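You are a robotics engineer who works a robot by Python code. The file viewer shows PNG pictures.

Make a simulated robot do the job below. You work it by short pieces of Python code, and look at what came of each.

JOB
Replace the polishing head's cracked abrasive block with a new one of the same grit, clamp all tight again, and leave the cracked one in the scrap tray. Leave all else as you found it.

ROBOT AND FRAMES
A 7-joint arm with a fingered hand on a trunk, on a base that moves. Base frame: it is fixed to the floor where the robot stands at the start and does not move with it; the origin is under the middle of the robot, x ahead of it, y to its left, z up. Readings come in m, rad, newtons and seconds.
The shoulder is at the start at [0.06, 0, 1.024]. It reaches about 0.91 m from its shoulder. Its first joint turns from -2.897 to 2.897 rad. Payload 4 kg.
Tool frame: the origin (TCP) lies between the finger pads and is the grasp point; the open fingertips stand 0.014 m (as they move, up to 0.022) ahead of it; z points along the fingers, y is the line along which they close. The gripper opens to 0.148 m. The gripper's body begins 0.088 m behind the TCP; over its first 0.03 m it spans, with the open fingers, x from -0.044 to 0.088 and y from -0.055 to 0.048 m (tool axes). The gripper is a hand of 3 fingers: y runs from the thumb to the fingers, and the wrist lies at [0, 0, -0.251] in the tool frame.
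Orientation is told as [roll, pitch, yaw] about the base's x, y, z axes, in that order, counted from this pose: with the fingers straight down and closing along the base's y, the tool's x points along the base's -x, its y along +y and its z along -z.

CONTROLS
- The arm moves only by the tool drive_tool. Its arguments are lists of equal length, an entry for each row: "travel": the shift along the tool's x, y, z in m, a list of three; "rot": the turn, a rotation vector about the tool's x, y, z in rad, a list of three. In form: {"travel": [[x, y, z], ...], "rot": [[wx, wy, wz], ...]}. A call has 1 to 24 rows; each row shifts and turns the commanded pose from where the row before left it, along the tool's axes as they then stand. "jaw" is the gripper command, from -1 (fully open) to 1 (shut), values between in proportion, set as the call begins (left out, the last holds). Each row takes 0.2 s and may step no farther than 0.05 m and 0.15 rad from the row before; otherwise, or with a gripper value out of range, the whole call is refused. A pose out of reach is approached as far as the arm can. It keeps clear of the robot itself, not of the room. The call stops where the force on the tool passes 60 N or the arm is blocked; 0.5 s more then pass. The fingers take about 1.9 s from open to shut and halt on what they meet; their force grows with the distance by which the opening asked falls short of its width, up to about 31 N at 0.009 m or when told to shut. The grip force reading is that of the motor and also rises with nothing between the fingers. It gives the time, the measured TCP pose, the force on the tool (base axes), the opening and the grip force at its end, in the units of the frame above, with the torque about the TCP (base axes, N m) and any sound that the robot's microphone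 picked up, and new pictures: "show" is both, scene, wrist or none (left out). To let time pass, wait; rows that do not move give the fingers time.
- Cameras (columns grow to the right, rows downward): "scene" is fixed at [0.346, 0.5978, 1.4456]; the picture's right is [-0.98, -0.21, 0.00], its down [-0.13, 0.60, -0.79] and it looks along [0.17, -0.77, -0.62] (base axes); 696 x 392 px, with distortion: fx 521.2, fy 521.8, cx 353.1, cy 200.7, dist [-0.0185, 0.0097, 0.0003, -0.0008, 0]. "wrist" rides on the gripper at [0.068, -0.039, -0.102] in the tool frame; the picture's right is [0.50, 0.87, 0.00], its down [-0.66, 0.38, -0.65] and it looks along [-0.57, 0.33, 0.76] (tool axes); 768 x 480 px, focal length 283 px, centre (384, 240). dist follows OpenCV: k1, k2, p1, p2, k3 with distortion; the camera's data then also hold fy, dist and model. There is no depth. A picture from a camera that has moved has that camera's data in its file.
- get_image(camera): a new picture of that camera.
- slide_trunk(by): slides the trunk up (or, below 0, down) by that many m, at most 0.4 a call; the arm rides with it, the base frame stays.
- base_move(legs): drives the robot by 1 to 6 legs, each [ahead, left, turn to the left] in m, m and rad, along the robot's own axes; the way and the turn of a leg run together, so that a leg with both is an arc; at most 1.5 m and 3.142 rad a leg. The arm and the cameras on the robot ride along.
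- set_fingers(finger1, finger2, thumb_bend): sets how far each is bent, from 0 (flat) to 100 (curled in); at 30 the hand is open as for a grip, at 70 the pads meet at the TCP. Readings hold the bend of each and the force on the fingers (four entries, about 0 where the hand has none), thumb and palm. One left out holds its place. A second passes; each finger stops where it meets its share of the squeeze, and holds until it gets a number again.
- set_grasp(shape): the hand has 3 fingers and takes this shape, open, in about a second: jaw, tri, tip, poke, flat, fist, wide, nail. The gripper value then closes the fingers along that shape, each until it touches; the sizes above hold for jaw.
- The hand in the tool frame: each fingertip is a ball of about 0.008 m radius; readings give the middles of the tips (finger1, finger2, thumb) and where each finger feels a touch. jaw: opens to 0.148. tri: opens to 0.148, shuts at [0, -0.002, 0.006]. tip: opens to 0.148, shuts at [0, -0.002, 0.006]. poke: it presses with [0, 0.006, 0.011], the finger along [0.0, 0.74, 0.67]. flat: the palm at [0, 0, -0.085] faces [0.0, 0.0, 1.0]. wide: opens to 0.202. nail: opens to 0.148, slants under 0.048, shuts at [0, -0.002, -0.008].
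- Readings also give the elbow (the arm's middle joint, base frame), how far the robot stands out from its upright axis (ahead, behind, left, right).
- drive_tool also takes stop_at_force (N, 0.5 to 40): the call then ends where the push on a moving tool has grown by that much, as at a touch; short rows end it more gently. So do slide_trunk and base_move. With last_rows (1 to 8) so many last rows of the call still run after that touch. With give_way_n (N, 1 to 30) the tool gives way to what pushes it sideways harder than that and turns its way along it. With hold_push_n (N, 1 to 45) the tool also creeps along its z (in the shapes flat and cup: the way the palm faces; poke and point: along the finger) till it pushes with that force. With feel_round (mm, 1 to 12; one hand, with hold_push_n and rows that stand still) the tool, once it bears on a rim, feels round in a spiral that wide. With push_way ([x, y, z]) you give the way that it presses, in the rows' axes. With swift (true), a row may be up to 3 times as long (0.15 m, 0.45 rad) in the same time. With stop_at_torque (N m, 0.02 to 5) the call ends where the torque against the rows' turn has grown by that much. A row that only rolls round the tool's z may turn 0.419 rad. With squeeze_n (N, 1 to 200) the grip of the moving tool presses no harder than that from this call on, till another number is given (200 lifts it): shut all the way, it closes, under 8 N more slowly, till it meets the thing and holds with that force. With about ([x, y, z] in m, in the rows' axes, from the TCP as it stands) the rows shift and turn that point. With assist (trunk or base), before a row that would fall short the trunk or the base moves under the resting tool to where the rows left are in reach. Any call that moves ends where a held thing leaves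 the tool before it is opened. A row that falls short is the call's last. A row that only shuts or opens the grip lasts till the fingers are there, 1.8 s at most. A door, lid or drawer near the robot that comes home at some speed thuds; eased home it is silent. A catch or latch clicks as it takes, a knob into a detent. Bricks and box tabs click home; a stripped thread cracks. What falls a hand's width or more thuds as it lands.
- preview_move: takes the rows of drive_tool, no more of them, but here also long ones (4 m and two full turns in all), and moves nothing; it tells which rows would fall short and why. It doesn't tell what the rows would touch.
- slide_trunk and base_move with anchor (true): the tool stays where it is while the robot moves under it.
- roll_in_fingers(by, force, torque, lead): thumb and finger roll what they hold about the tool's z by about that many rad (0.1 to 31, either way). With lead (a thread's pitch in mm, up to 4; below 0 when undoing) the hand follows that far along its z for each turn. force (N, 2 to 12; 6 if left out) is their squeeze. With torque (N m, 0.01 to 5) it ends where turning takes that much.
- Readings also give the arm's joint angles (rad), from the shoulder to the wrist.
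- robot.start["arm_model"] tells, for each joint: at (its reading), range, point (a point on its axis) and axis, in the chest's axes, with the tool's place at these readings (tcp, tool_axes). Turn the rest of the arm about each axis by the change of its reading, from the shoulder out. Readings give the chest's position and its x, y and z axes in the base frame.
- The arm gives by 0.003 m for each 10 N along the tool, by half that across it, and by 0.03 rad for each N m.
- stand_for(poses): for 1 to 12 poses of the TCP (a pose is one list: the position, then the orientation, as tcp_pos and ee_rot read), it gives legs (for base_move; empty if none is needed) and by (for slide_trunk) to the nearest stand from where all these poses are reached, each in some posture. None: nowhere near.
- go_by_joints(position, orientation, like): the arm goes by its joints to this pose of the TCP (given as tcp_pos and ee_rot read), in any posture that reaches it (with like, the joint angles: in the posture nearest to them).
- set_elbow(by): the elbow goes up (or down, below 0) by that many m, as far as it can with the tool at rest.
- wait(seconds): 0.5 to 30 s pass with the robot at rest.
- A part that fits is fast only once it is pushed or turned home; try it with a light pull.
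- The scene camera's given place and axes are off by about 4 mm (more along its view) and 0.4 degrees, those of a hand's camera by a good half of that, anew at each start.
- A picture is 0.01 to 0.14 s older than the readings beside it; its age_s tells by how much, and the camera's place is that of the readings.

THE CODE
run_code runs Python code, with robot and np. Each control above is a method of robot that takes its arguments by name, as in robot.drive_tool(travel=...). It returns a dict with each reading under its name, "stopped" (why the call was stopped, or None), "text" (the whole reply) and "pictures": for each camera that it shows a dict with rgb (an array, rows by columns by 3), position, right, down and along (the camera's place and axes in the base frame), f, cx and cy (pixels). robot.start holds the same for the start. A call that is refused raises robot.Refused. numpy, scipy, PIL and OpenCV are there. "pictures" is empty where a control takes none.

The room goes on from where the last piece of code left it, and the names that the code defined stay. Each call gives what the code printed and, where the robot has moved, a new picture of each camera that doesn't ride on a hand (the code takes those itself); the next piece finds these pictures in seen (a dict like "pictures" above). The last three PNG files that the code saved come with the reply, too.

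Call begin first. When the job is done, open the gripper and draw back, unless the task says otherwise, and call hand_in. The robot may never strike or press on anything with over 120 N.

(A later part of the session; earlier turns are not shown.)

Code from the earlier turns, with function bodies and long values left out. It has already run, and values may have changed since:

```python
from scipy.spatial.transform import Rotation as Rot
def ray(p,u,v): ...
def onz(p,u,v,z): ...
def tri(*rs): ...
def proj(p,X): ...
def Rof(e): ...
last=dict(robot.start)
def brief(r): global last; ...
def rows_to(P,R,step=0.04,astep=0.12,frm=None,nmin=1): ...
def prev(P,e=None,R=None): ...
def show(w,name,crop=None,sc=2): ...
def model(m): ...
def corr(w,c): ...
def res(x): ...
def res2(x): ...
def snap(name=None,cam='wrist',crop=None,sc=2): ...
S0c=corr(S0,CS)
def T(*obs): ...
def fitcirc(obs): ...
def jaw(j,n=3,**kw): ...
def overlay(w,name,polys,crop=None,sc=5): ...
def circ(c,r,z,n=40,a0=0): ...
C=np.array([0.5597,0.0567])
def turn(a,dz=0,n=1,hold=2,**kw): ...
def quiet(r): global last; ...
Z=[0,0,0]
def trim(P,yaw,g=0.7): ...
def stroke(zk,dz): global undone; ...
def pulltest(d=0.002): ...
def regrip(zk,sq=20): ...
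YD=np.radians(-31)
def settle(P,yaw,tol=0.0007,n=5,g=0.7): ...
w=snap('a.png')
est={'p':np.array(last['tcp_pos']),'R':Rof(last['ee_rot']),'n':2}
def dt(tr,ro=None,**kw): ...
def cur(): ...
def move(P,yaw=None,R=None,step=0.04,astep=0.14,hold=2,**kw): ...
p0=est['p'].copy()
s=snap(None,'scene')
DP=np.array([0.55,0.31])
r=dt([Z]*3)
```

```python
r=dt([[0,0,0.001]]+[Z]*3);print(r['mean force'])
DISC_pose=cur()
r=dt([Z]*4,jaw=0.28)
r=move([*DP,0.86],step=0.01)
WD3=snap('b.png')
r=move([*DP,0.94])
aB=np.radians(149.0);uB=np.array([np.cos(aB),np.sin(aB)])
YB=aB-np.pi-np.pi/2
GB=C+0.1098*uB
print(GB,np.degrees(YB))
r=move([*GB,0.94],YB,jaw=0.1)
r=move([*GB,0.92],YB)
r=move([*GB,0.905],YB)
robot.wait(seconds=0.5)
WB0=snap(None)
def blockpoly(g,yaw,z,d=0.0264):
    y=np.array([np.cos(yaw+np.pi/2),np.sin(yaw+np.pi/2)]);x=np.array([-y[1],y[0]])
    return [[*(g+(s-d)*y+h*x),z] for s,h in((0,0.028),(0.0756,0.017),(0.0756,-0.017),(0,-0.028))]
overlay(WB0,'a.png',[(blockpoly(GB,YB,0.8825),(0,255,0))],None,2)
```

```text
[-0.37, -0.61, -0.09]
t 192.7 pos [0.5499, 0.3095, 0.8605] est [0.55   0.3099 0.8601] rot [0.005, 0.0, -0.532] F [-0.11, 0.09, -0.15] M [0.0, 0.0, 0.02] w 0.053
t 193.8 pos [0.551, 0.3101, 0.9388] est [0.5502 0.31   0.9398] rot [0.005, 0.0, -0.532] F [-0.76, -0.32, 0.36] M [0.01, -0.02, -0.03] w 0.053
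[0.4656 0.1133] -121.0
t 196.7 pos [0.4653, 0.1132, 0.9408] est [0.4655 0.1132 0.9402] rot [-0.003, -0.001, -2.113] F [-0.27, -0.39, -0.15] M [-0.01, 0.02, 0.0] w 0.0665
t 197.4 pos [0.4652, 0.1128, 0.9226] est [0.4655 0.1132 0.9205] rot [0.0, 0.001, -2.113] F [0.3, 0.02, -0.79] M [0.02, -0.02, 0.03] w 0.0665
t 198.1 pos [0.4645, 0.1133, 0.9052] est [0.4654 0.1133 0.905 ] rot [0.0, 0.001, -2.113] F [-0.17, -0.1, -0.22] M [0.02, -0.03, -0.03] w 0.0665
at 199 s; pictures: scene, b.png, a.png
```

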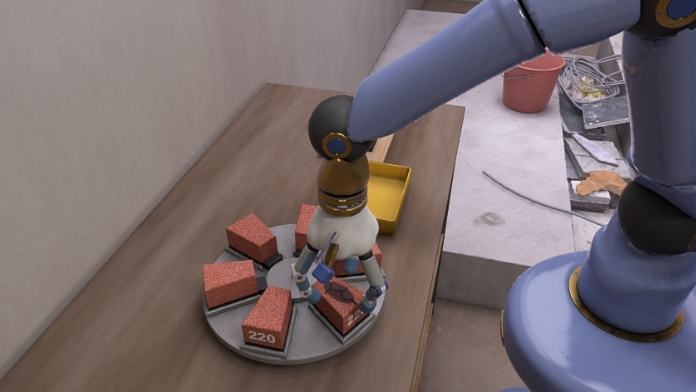

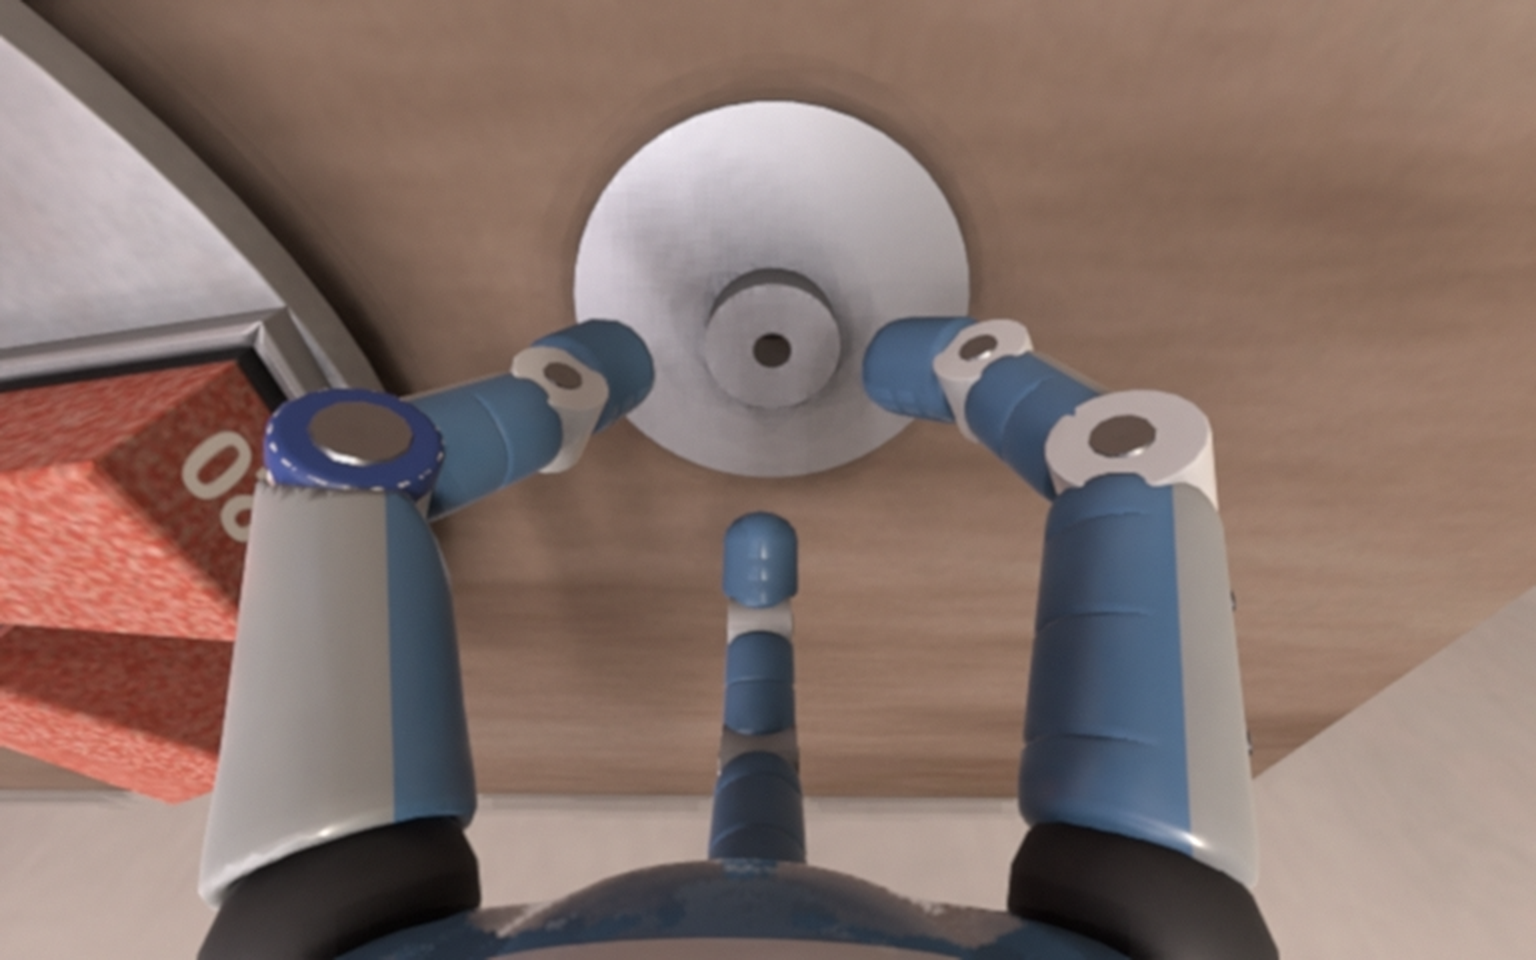

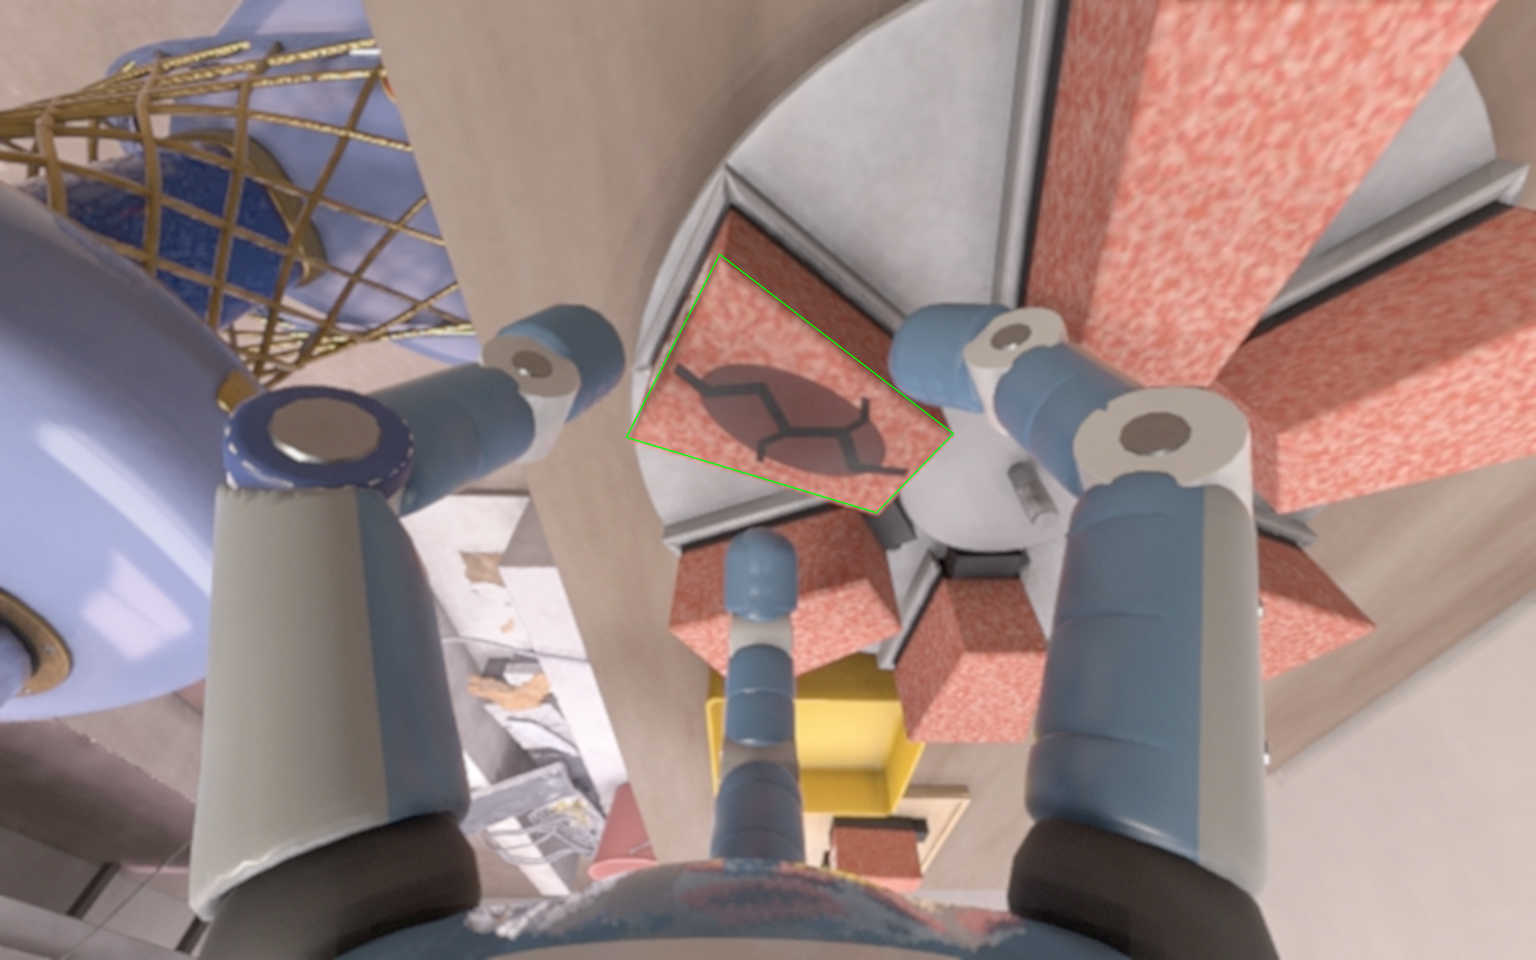

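```python
ZG=0.8705
r=move([*GB,ZG],YB,step=0.005,stop_at_force=4)
if not r['stopped']:
    r=dt([Z]*6,jaw=1.0,squeeze_n=20);brief(r);print(r['mean force'],r['fingertips'],r.get('touch'),r['finger forces'])
WB1=snap('a.png')
s=snap(None,'scene');overlay(s,'b.png',[],(270,220,420,370),6)
```

```text
t 200.7 pos [0.4641, 0.114, 0.8714] est [0.4653 0.1134 0.8707] rot [0.0, 0.001, -2.113] F [-0.33, 0.15, 0.2] M [-0.02, -0.05, 0.03] w 0.0665
t 202.6 stop None pos [0.4651, 0.1134, 0.8697] rot [0.002, -0.001, -2.113] F [-0.6, 0.2, 0.7] M [0.0, -0.01, 0.01] w 0.0463 ff 20.3
[-0.53, -0.11, 0.06] [[0.0271, 0.0155, 0.0048], [-0.0283, 0.0145, 0.0063], [-0.0001, -0.0285, 0.0049]] [[0.0223, 0.014, 0.0054], [-0.0226, 0.0153, 0.0055], [0.0, -0.0237, 0.0042]] [16.4, 17.2, 0.1, 0.0, 17.2, 0.0]
at 203 s; pictures: scene, a.png, b.png
```

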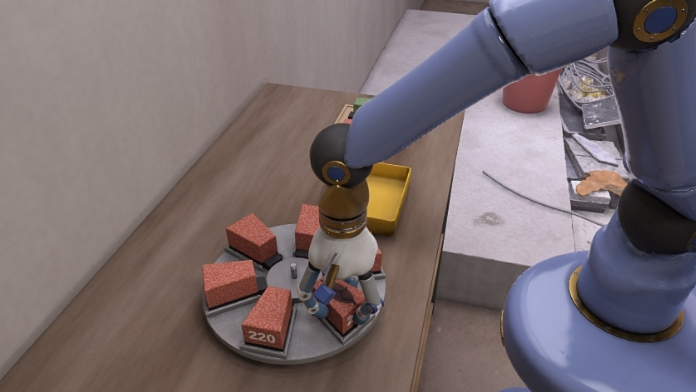

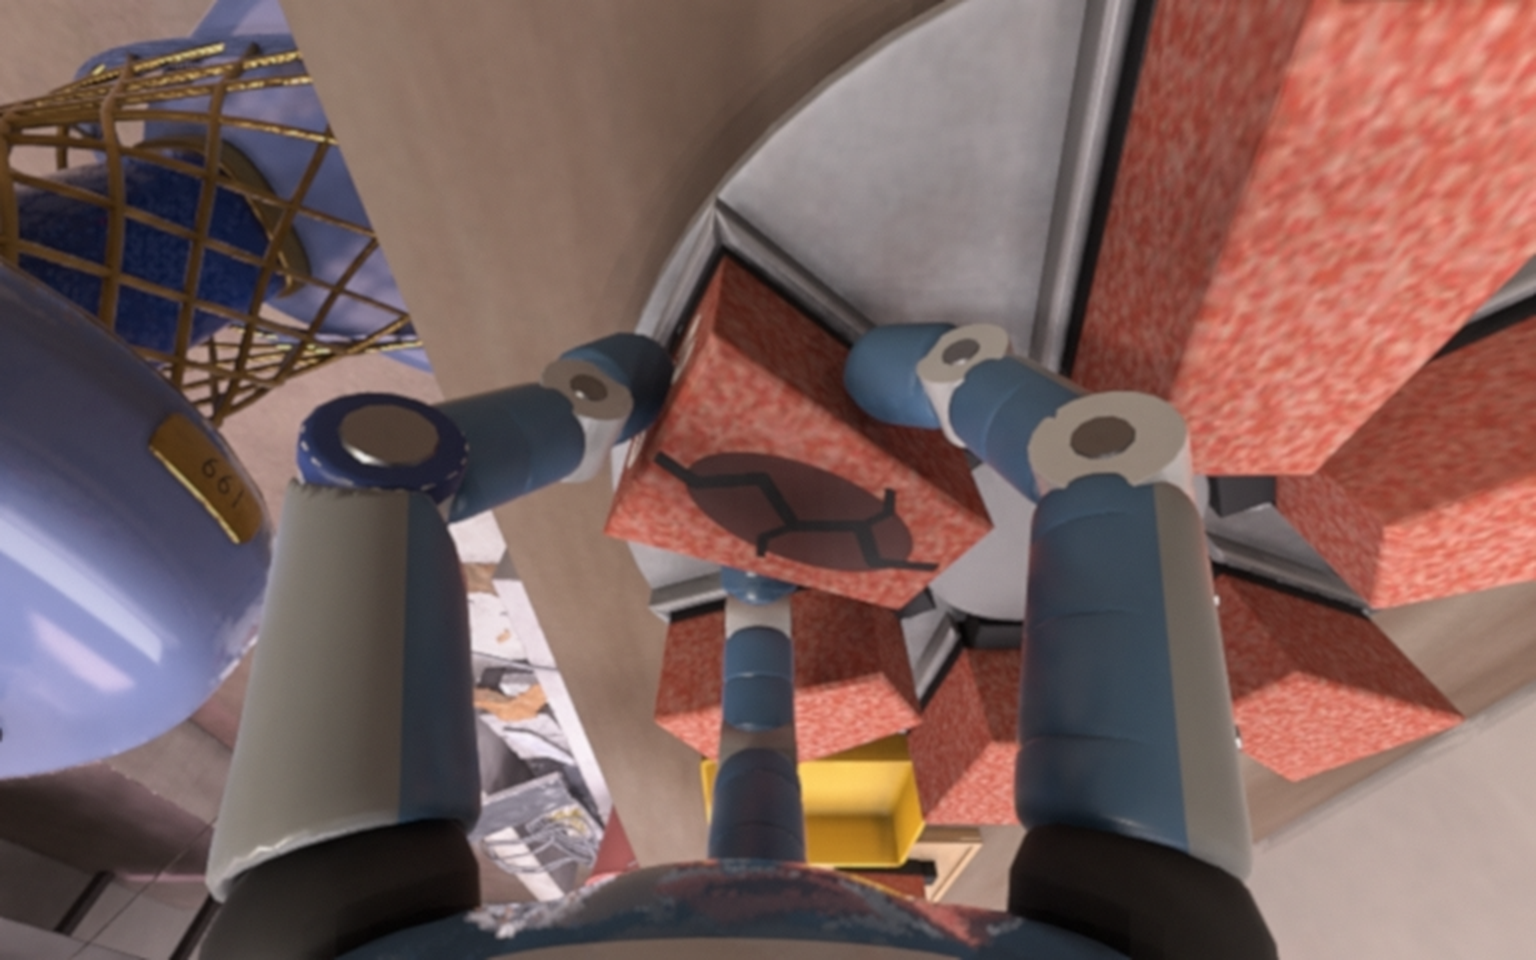

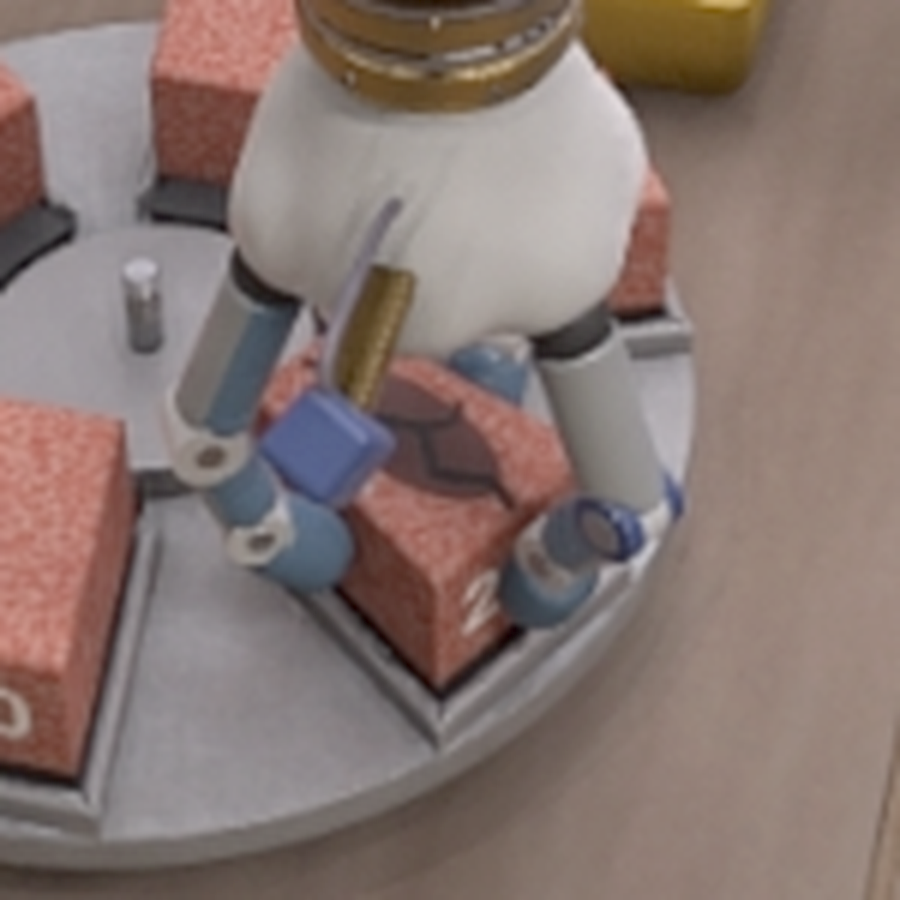

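```python
BLK_pose=cur()
p0=est['p'].copy()
for dz,st in ((0.004,0.002),(0.014,0.003),(0.08,0.008)):
    r=move(p0+[0,0,dz],step=st,hold=3,stop_at_force=8)
    if r['stopped']: break
WB2=snap('a.png')
s=snap(None,'scene');overlay(s,'b.png',[],(270,220,420,370),6)
for u,v in [(330,550),(778,615),(662,987),(160,915)]:
    print(onz(S0c,300+u/7,80+v/7,0.840))
```

```text
t 204.0 pos [0.4657, 0.1139, 0.8739] est [0.4654 0.1135 0.8745] rot [0.0, -0.001, -2.113] F [-0.33, -0.57, -3.05] M [0.03, 0.07, 0.0] w 0.0462
t 205.7 pos [0.4648, 0.1142, 0.8842] est [0.4653 0.1134 0.8847] rot [0.0, 0.001, -2.113] F [-0.02, 0.21, -3.52] M [0.0, 0.07, -0.02] w 0.0462
t 209.4 pos [0.4638, 0.1139, 0.9499] est [0.465  0.1135 0.9505] rot [0.0, 0.001, -2.113] F [0.01, -0.08, -3.22] M [0.02, 0.03, 0.03] w 0.046
[ 0.5554 -0.3018  0.84  ]
[ 0.4175 -0.2962  0.84  ]
[ 0.4252 -0.1193  0.84  ]
[ 0.5604 -0.1201  0.84  ]
at 209 s; pictures: scene, a.png, b.png
```

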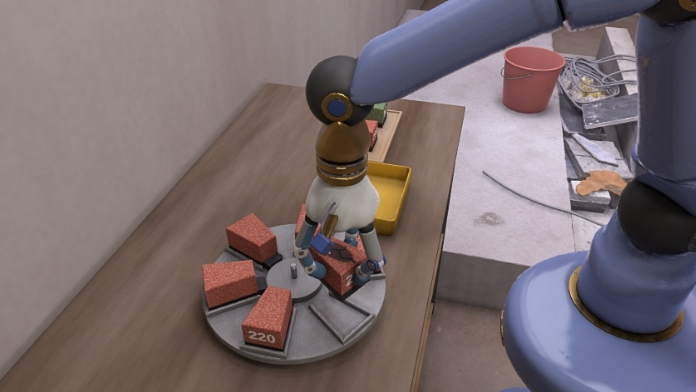

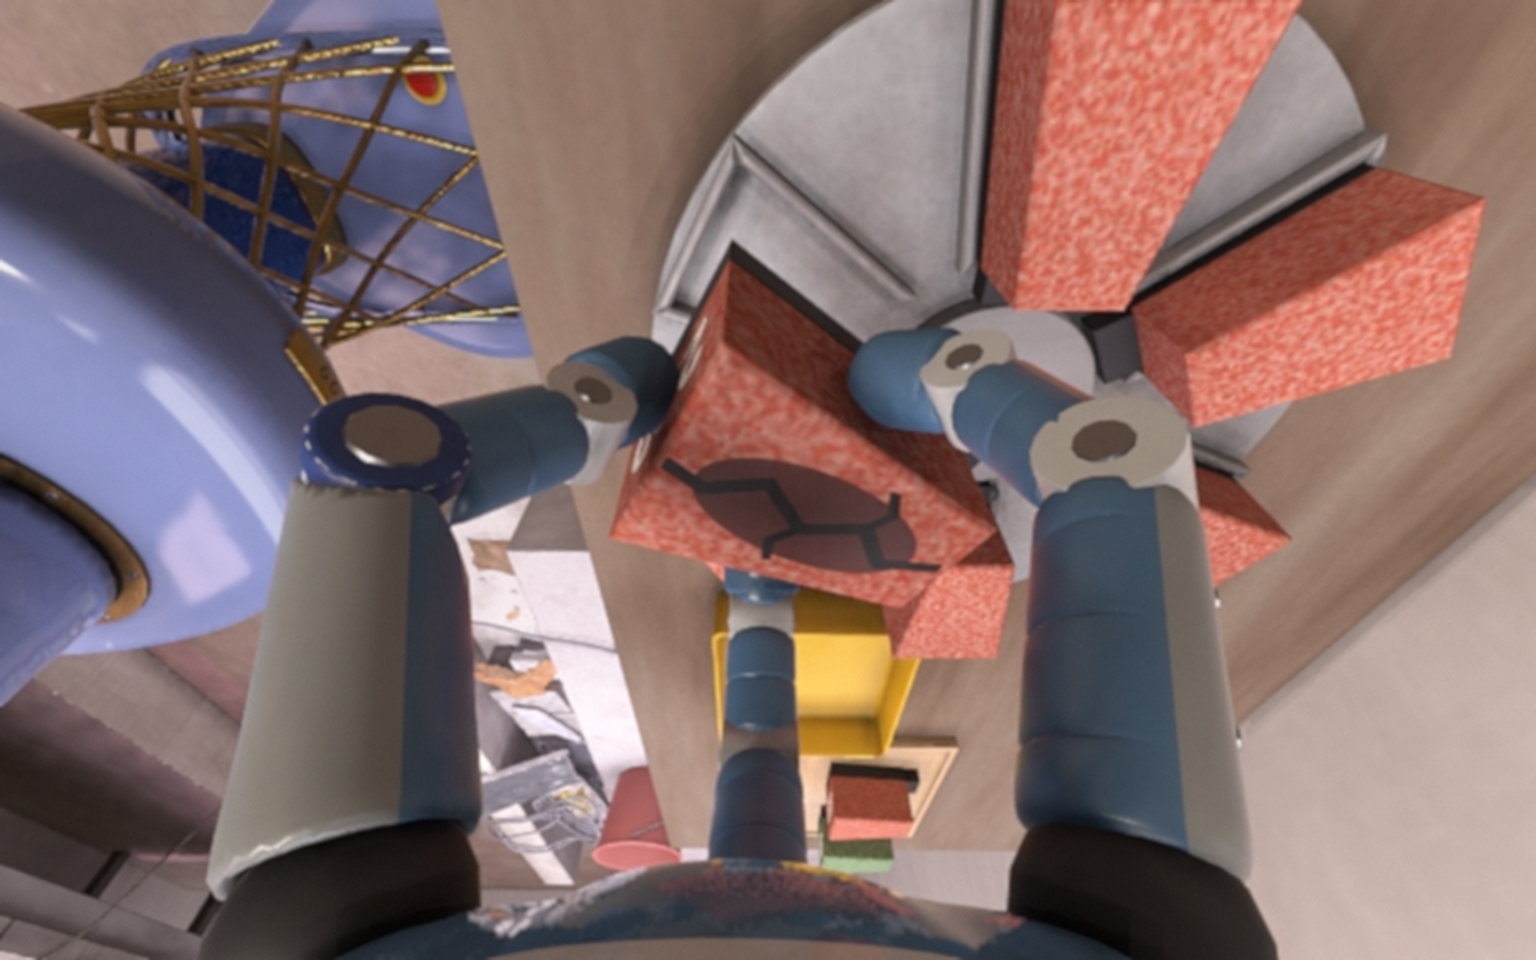

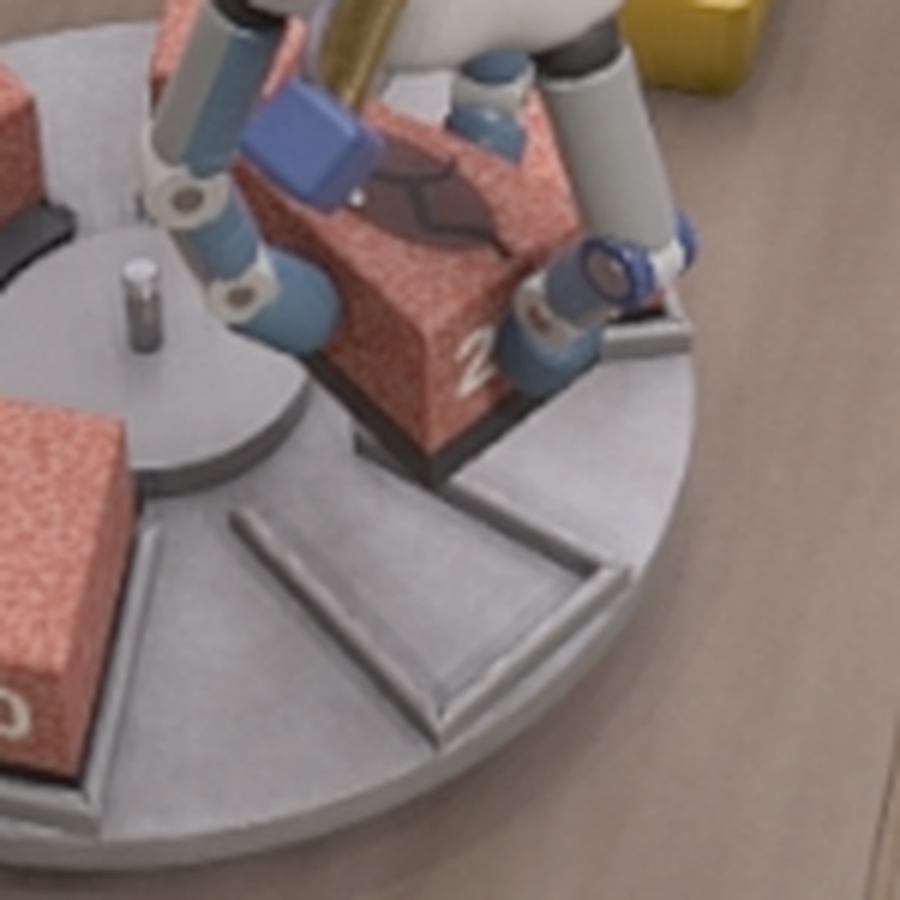

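```python
TP=np.array([0.49,-0.195]);YT=np.radians(-181)
r=move([*est['p'][:2],0.96],step=0.01)
r=move([*TP,0.96],YT,step=0.025)
r=move([*TP,0.90],YT,step=0.015,stop_at_force=4)
w=snap('a.png')
```

```text
t 210.2 pos [0.4643, 0.1146, 0.9598] est [0.4649 0.1137 0.96  ] rot [0.0, 0.001, -2.113] F [-0.28, 0.16, -2.94] M [0.04, 0.01, -0.02] w 0.046
t 213.2 pos [0.4888, -0.1949, 0.9599] est [ 0.4898 -0.195   0.96  ] rot [0.001, -0.001, 3.124] F [-0.17, 0.07, -3.15] M [0.07, -0.02, -0.03] w 0.046
t 216.2 pos [0.4884, -0.1947, 0.9007] est [ 0.49  -0.195  0.9  ] rot [0.001, -0.001, 3.125] F [0.3, -0.06, -3.79] M [0.05, -0.02, -0.02] w 0.0457
at 216 s; pictures: scene, a.png
```

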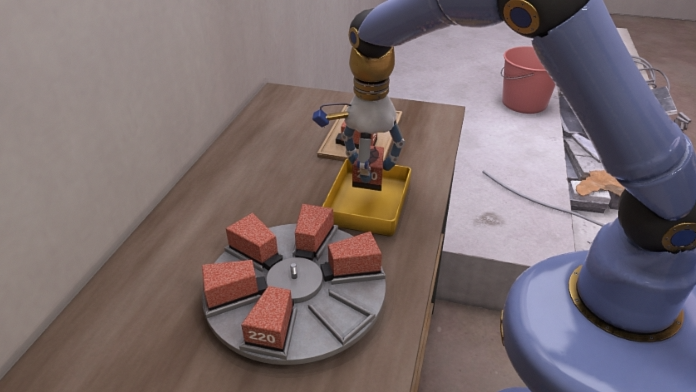

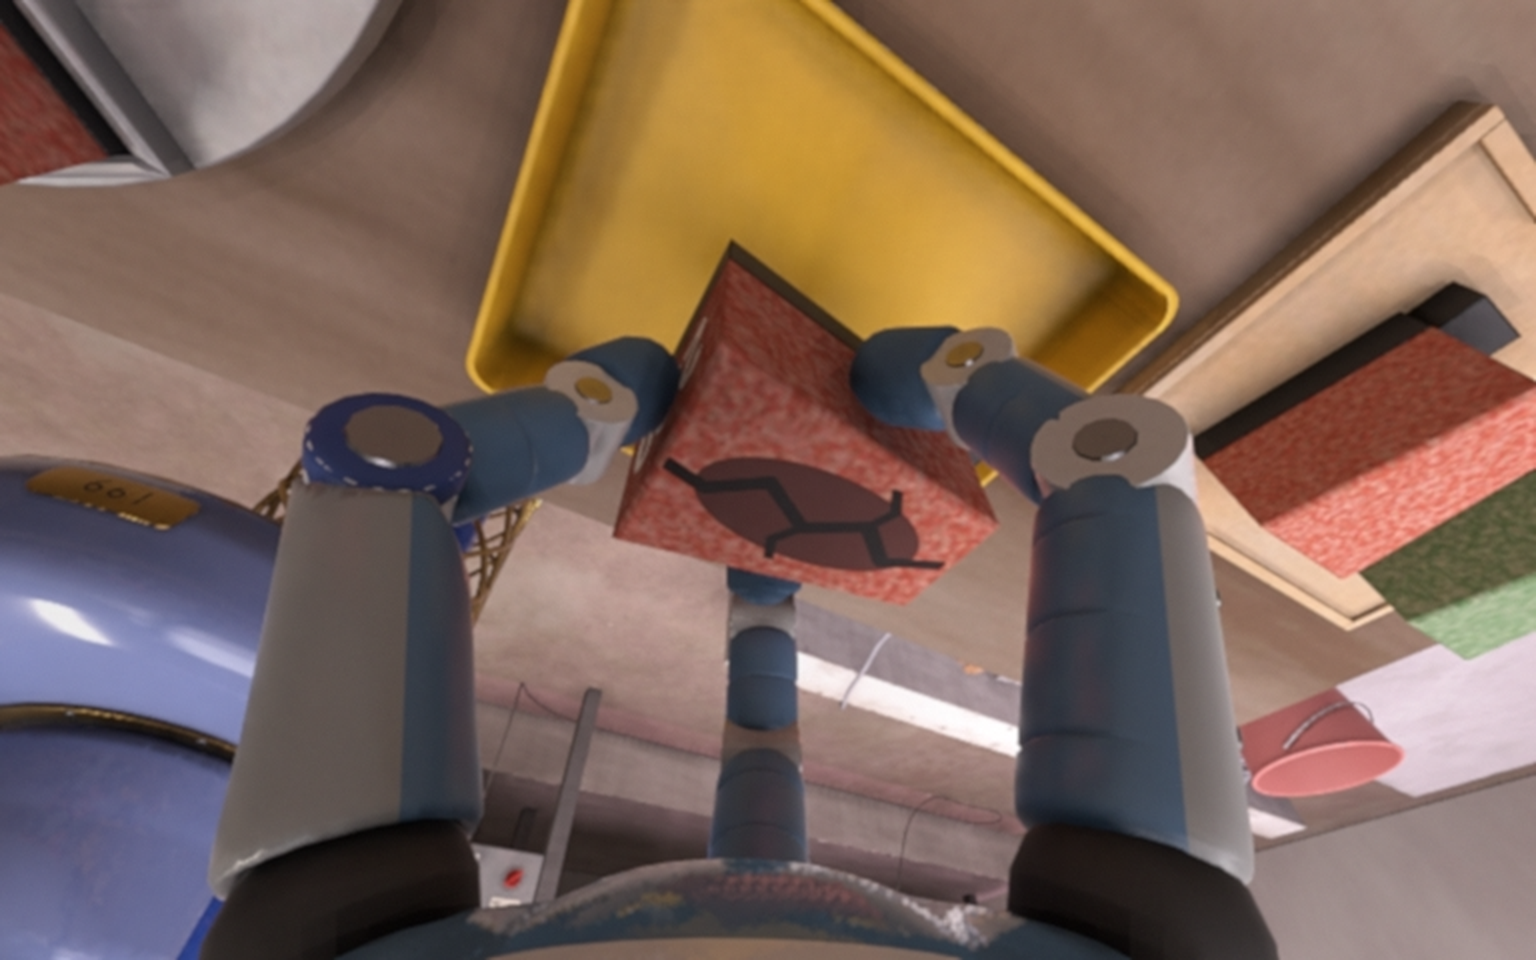

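```python
r=move([*TP,0.855],YT,step=0.01,stop_at_force=4)
if not r['stopped']:
    r=move([*TP,0.832],step=0.0015,hold=0,stop_at_force=4)
r=dt([[0,0,0.0007]]+[Z]*3);brief(r);print(r['mean force'])
if r['mean force'][2]>-2.2:
    r=dt([Z]*4,jaw=0.1)
    r=move([*TP,0.92],step=0.012)
    WT=snap('b.png')
    # spare
    oa=np.array([0.517,-0.3803]);ob=np.array([0.5151,-0.4354]);ia=np.array([0.592,-0.3936]);ib=np.array([0.5907,-0.4273])
    om=(oa+ob)/2;im_=(ia+ib)/2;v=(im_-om)/np.linalg.norm(im_-om)
    YS=np.arctan2(v[1],v[0])-np.pi/2;GS=om+0.0264*v;print(GS,np.degrees(YS))
    r=move([*GS,0.92],YS,step=0.03)
    r=move([*GS,0.8813],YS,step=0.015)
    robot.wait(seconds=0.5)
    WS0=snap(None)
    overlay(WS0,'a.png',[(blockpoly(GS,YS,0.8588),(0,255,0))],None,2)
```

```text
t 218.6 pos [0.4878, -0.1946, 0.855] est [ 0.49  -0.195  0.855] rot [0.003, -0.001, 3.125] F [0.3, 0.09, -3.76] M [0.05, -0.04, -0.02] w 0.0449
STOP stopped in row 12: the force on the tool changed by as much as was asked; the commanded pose now lies on the row's line, as far along as the tool got
t 221.5 pos [0.4892, -0.1958, 0.842] est [ 0.4898 -0.1952  0.8421] rot [0.005, -0.003, 3.123] F [-0.7, -0.3, -1.2] M [-0.04, 0.07, 0.0] w 0.0458
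t 222.3 stop None pos [0.4893, -0.1957, 0.8418] rot [0.005, -0.003, 3.123] F [-0.4, -0.2, 0.2] M [-0.03, 0.05, -0.04] w 0.0458 ff 20.2
[-0.06, -0.02, 0.11]
t 226.0 pos [0.49, -0.1944, 0.9191] est [ 0.49   -0.1949  0.9198] rot [0.003, -0.001, 3.123] F [-0.04, -0.43, 0.2] M [-0.01, -0.01, 0.01] w 0.0674
[ 0.5424 -0.4088] -91.97755468414147
t 228.9 pos [0.5397, -0.4105, 0.9228] est [ 0.5419 -0.4091  0.9206] rot [-0.005, 0.002, -1.608] F [0.4, 0.03, 0.47] M [-0.03, 0.0, 0.01] w 0.0674
t 230.1 pos [0.5411, -0.4076, 0.8825] est [ 0.5422 -0.4085  0.8815] rot [-0.004, 0.001, -1.612] F [0.41, 0.15, -0.17] M [0.01, 0.03, -0.02] w 0.0674
at 231 s; pictures: scene, b.png, a.png
```

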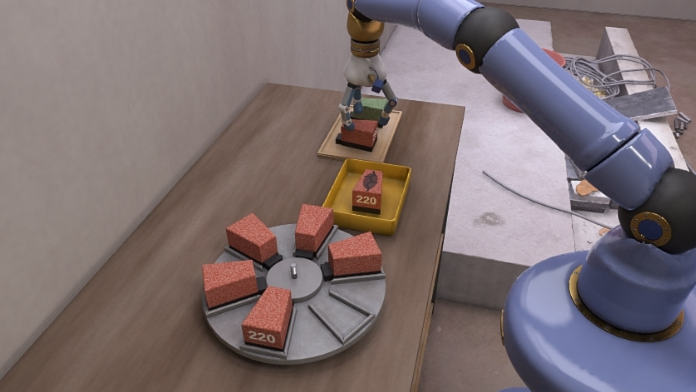

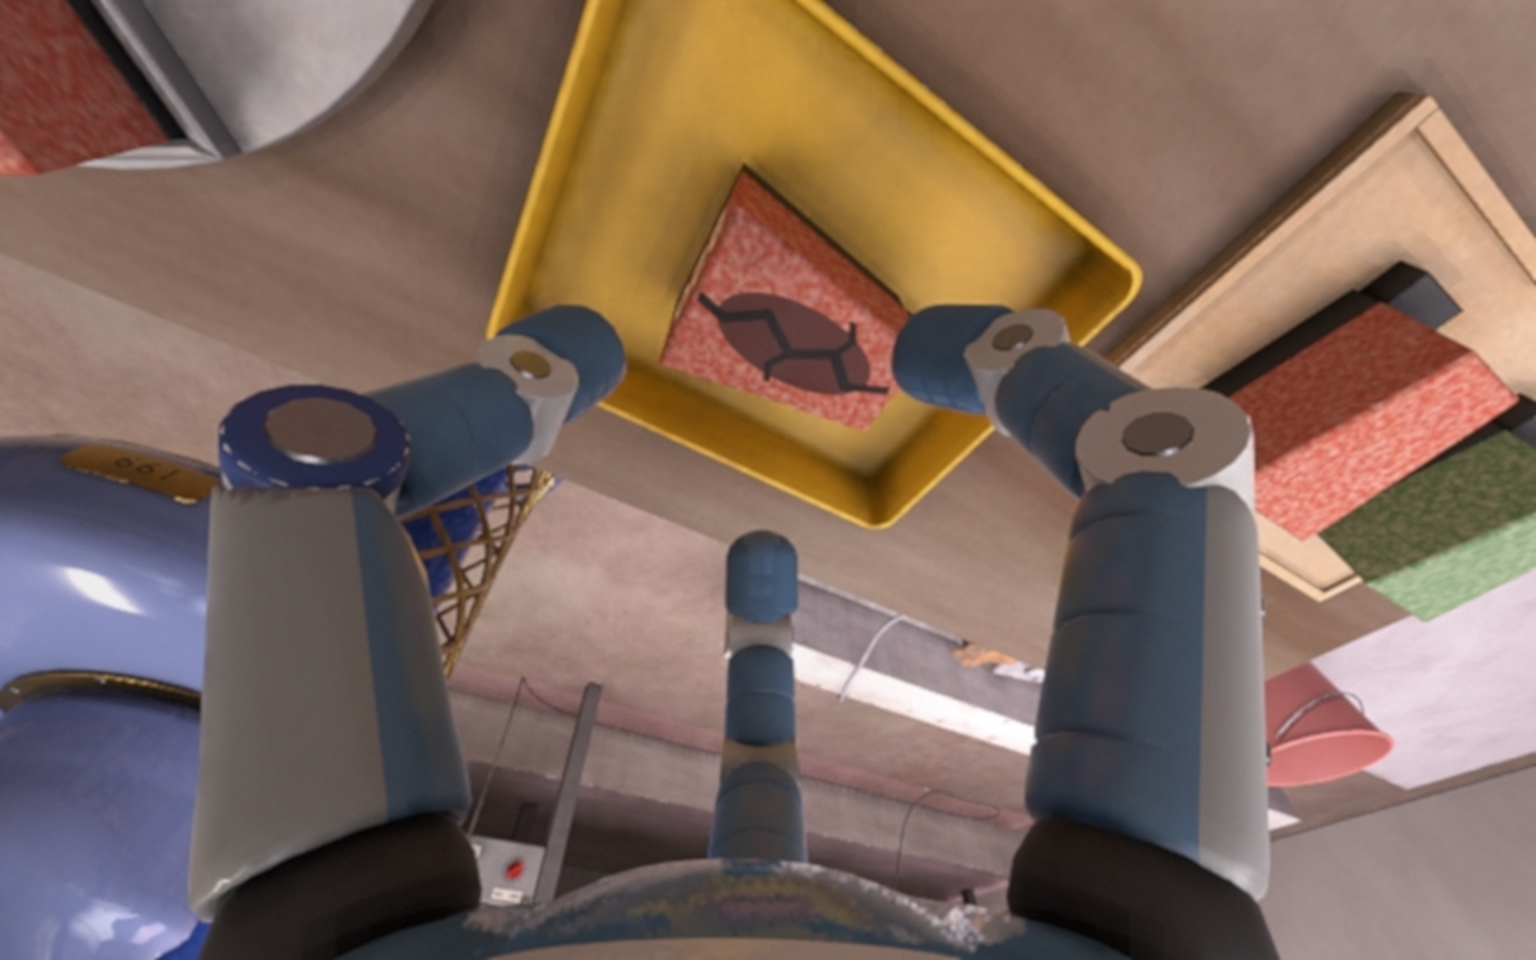

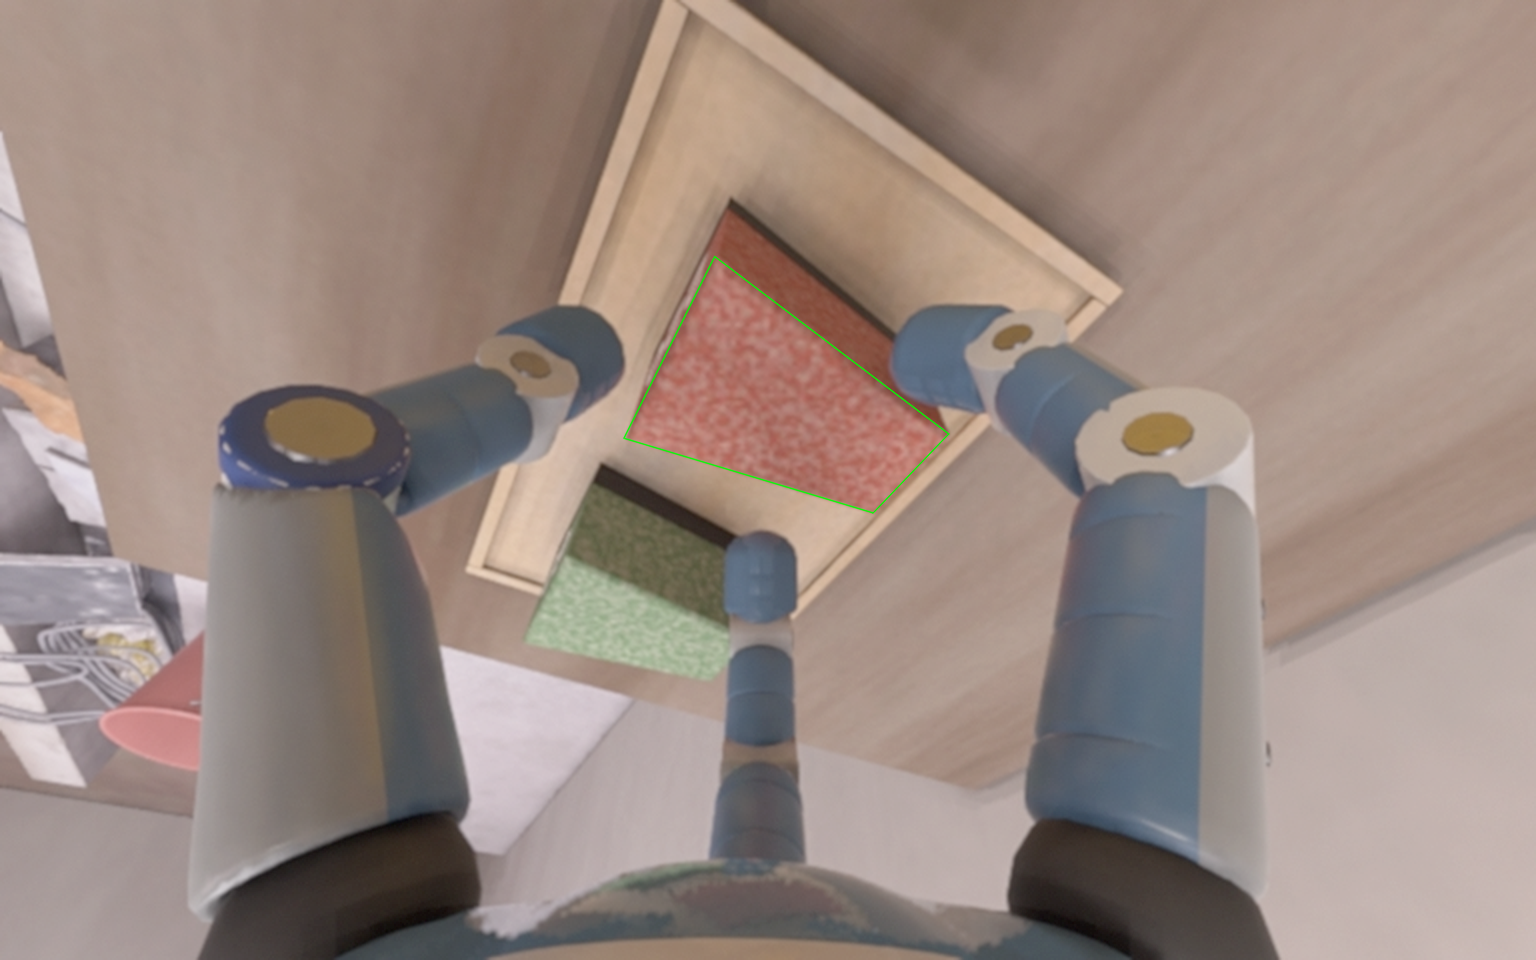

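```python
r=move([*GS,0.8588-0.012],YS,step=0.005,stop_at_force=4)
if not r['stopped']:
    r=dt([Z]*6,jaw=1.0,squeeze_n=22);brief(r);print(r['mean force'],r['fingertips'],r.get('touch'),r['finger forces'])
    WS1=snap('b.png')
    p0=est['p'].copy()
    for dz,st in ((0.006,0.002),(0.06,0.008)):
        r=move(p0+[0,0,dz],step=st,hold=3,stop_at_force=8)
        if r['stopped']: break
WS2=snap('a.png')
```

```text
t 232.6 pos [0.542, -0.4088, 0.8468] est [ 0.5423 -0.4088  0.8468] rot [-0.002, 0.001, -1.61] F [-0.33, -0.52, -0.1] M [0.0, 0.0, 0.04] w 0.0674
t 235.0 stop None pos [0.5417, -0.4089, 0.846] rot [-0.002, 0.001, -1.612] F [-0.5, -0.5, 0.3] M [-0.03, -0.03, -0.04] w 0.0477 ff 22.5
[-0.09, -0.16, 0.03] [[0.0264, 0.0145, 0.0045], [-0.0272, 0.015, 0.0054], [-0.0009, -0.0287, 0.0045]] [[0.0233, 0.0138, 0.0049], [-0.022, 0.0144, 0.005], [-0.0003, -0.0245, 0.0046]] [17.9, 19.0, 0.1, 0.0, 18.3, 0.1]
t 236.6 pos [0.5434, -0.4089, 0.8496] est [ 0.5426 -0.4088  0.8522] rot [-0.004, 0.001, -1.612] F [0.02, 0.19, -3.03] M [-0.02, 0.07, -0.01] w 0.0478
t 239.5 pos [0.542, -0.4082, 0.9065] est [ 0.5423 -0.4087  0.9067] rot [0.006, -0.006, -1.602] F [0.05, 0.17, -3.27] M [0.01, 0.06, 0.0] w 0.0466
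at 240 s; pictures: scene, b.png, a.png
```

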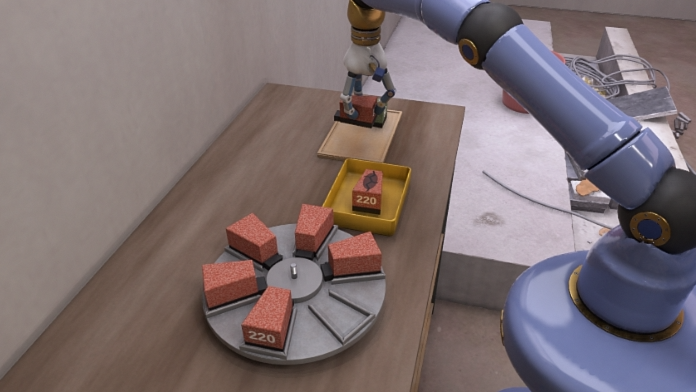

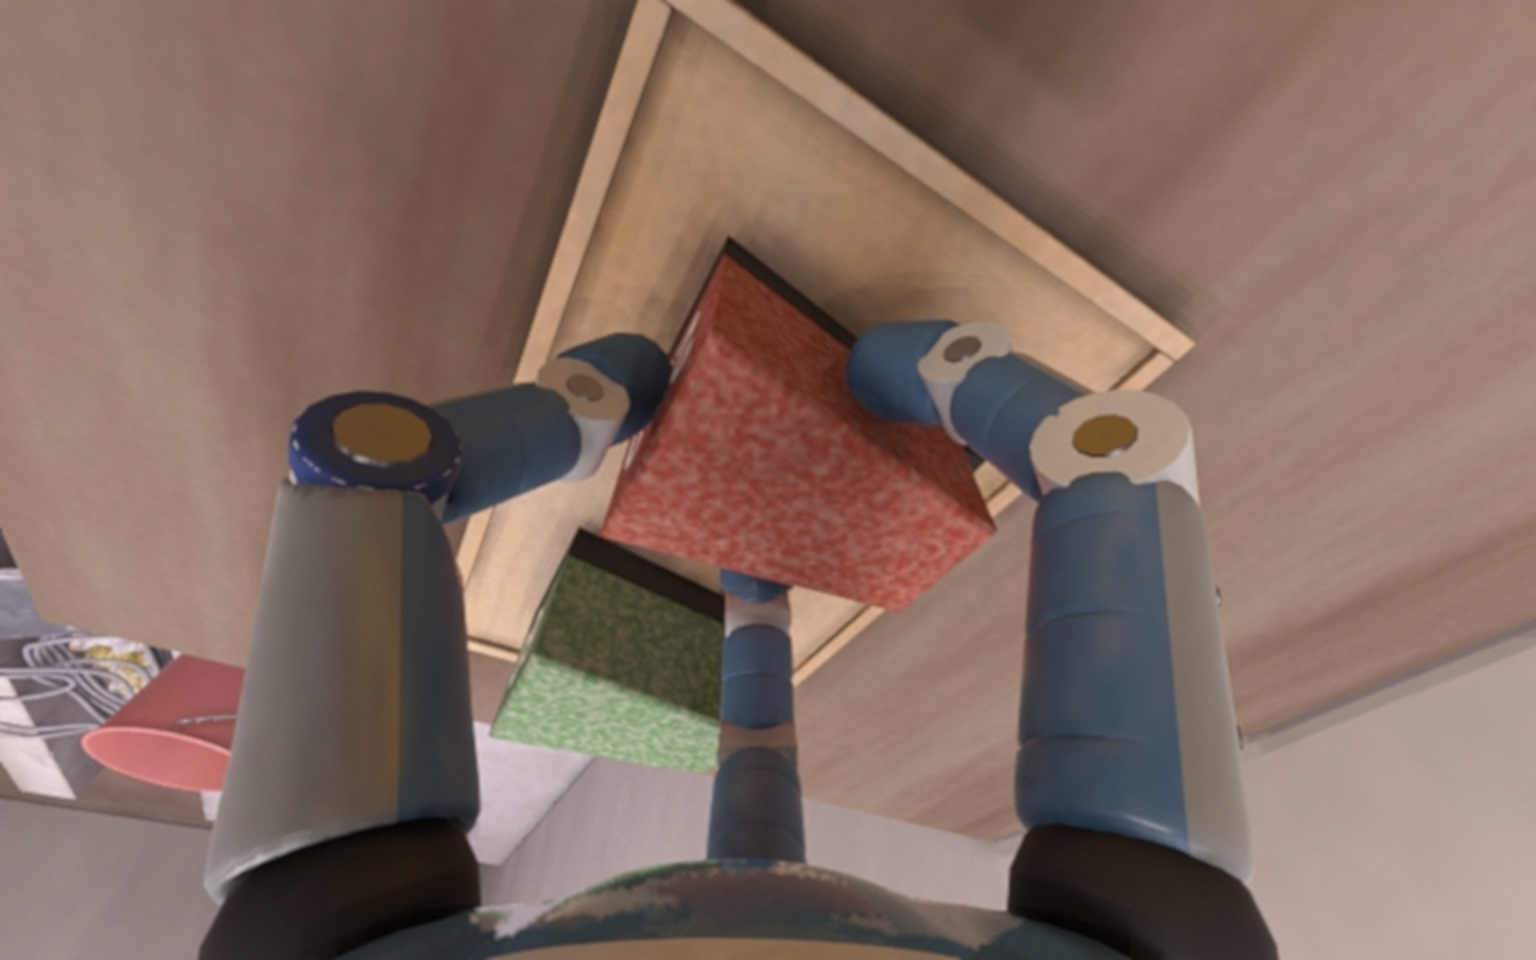

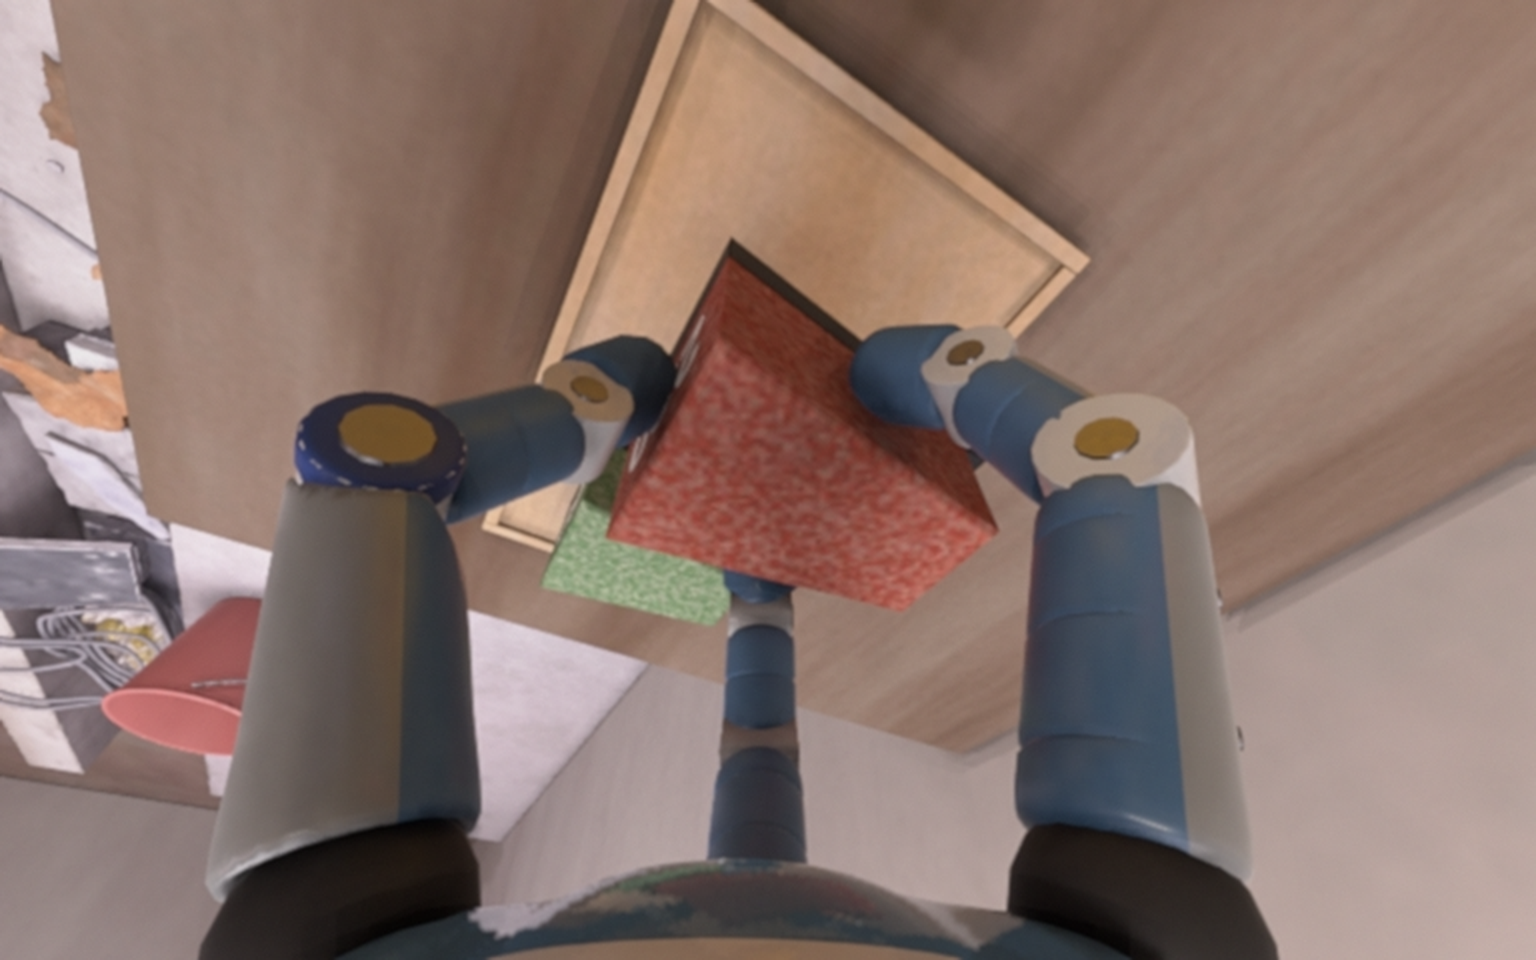

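```python
r=move([0.49,-0.36,0.96],YS,step=0.02)
r=move([*GB,0.96],YB,step=0.025)
r=move([*GB,0.92],YB,step=0.015)
r=move([*GB,0.886],YB,step=0.008,stop_at_force=4)
robot.wait(seconds=0.5)
WS3=snap('a.png')
s=snap(None,'scene');overlay(s,'b.png',[],(270,220,420,370),6)
print(BLK_pose)
```

```text
t 241.0 pos [0.4904, -0.359, 0.9573] est [ 0.4901 -0.3598  0.9595] rot [0.006, -0.008, -1.601] F [-0.72, 0.41, -3.33] M [0.01, 0.02, 0.02] w 0.0465
t 245.5 pos [0.4641, 0.1137, 0.9608] est [0.4653 0.1133 0.9602] rot [0.0, 0.005, -2.113] F [0.4, 0.37, -3.2] M [0.05, 0.04, -0.05] w 0.0465
t 246.6 pos [0.4639, 0.113, 0.9214] est [0.4656 0.1133 0.92  ] rot [0.0, 0.005, -2.111] F [0.11, -0.28, -3.88] M [0.05, 0.05, 0.0] w 0.0465
t 248.8 pos [0.4662, 0.1136, 0.8867] est [0.4656 0.1133 0.886 ] rot [0.0, 0.005, -2.111] F [0.42, 0.22, -3.73] M [0.03, 0.06, 0.01] w 0.0464
(array([0.4653, 0.1134, 0.8707]), array([[ 0.5152,  0.857 ,  0.0001],
       [ 0.857 , -0.5152,  0.0002],
       [ 0.0002,  0.    , -1.    ]]))
at 249 s; pictures: scene, a.png, b.png
```

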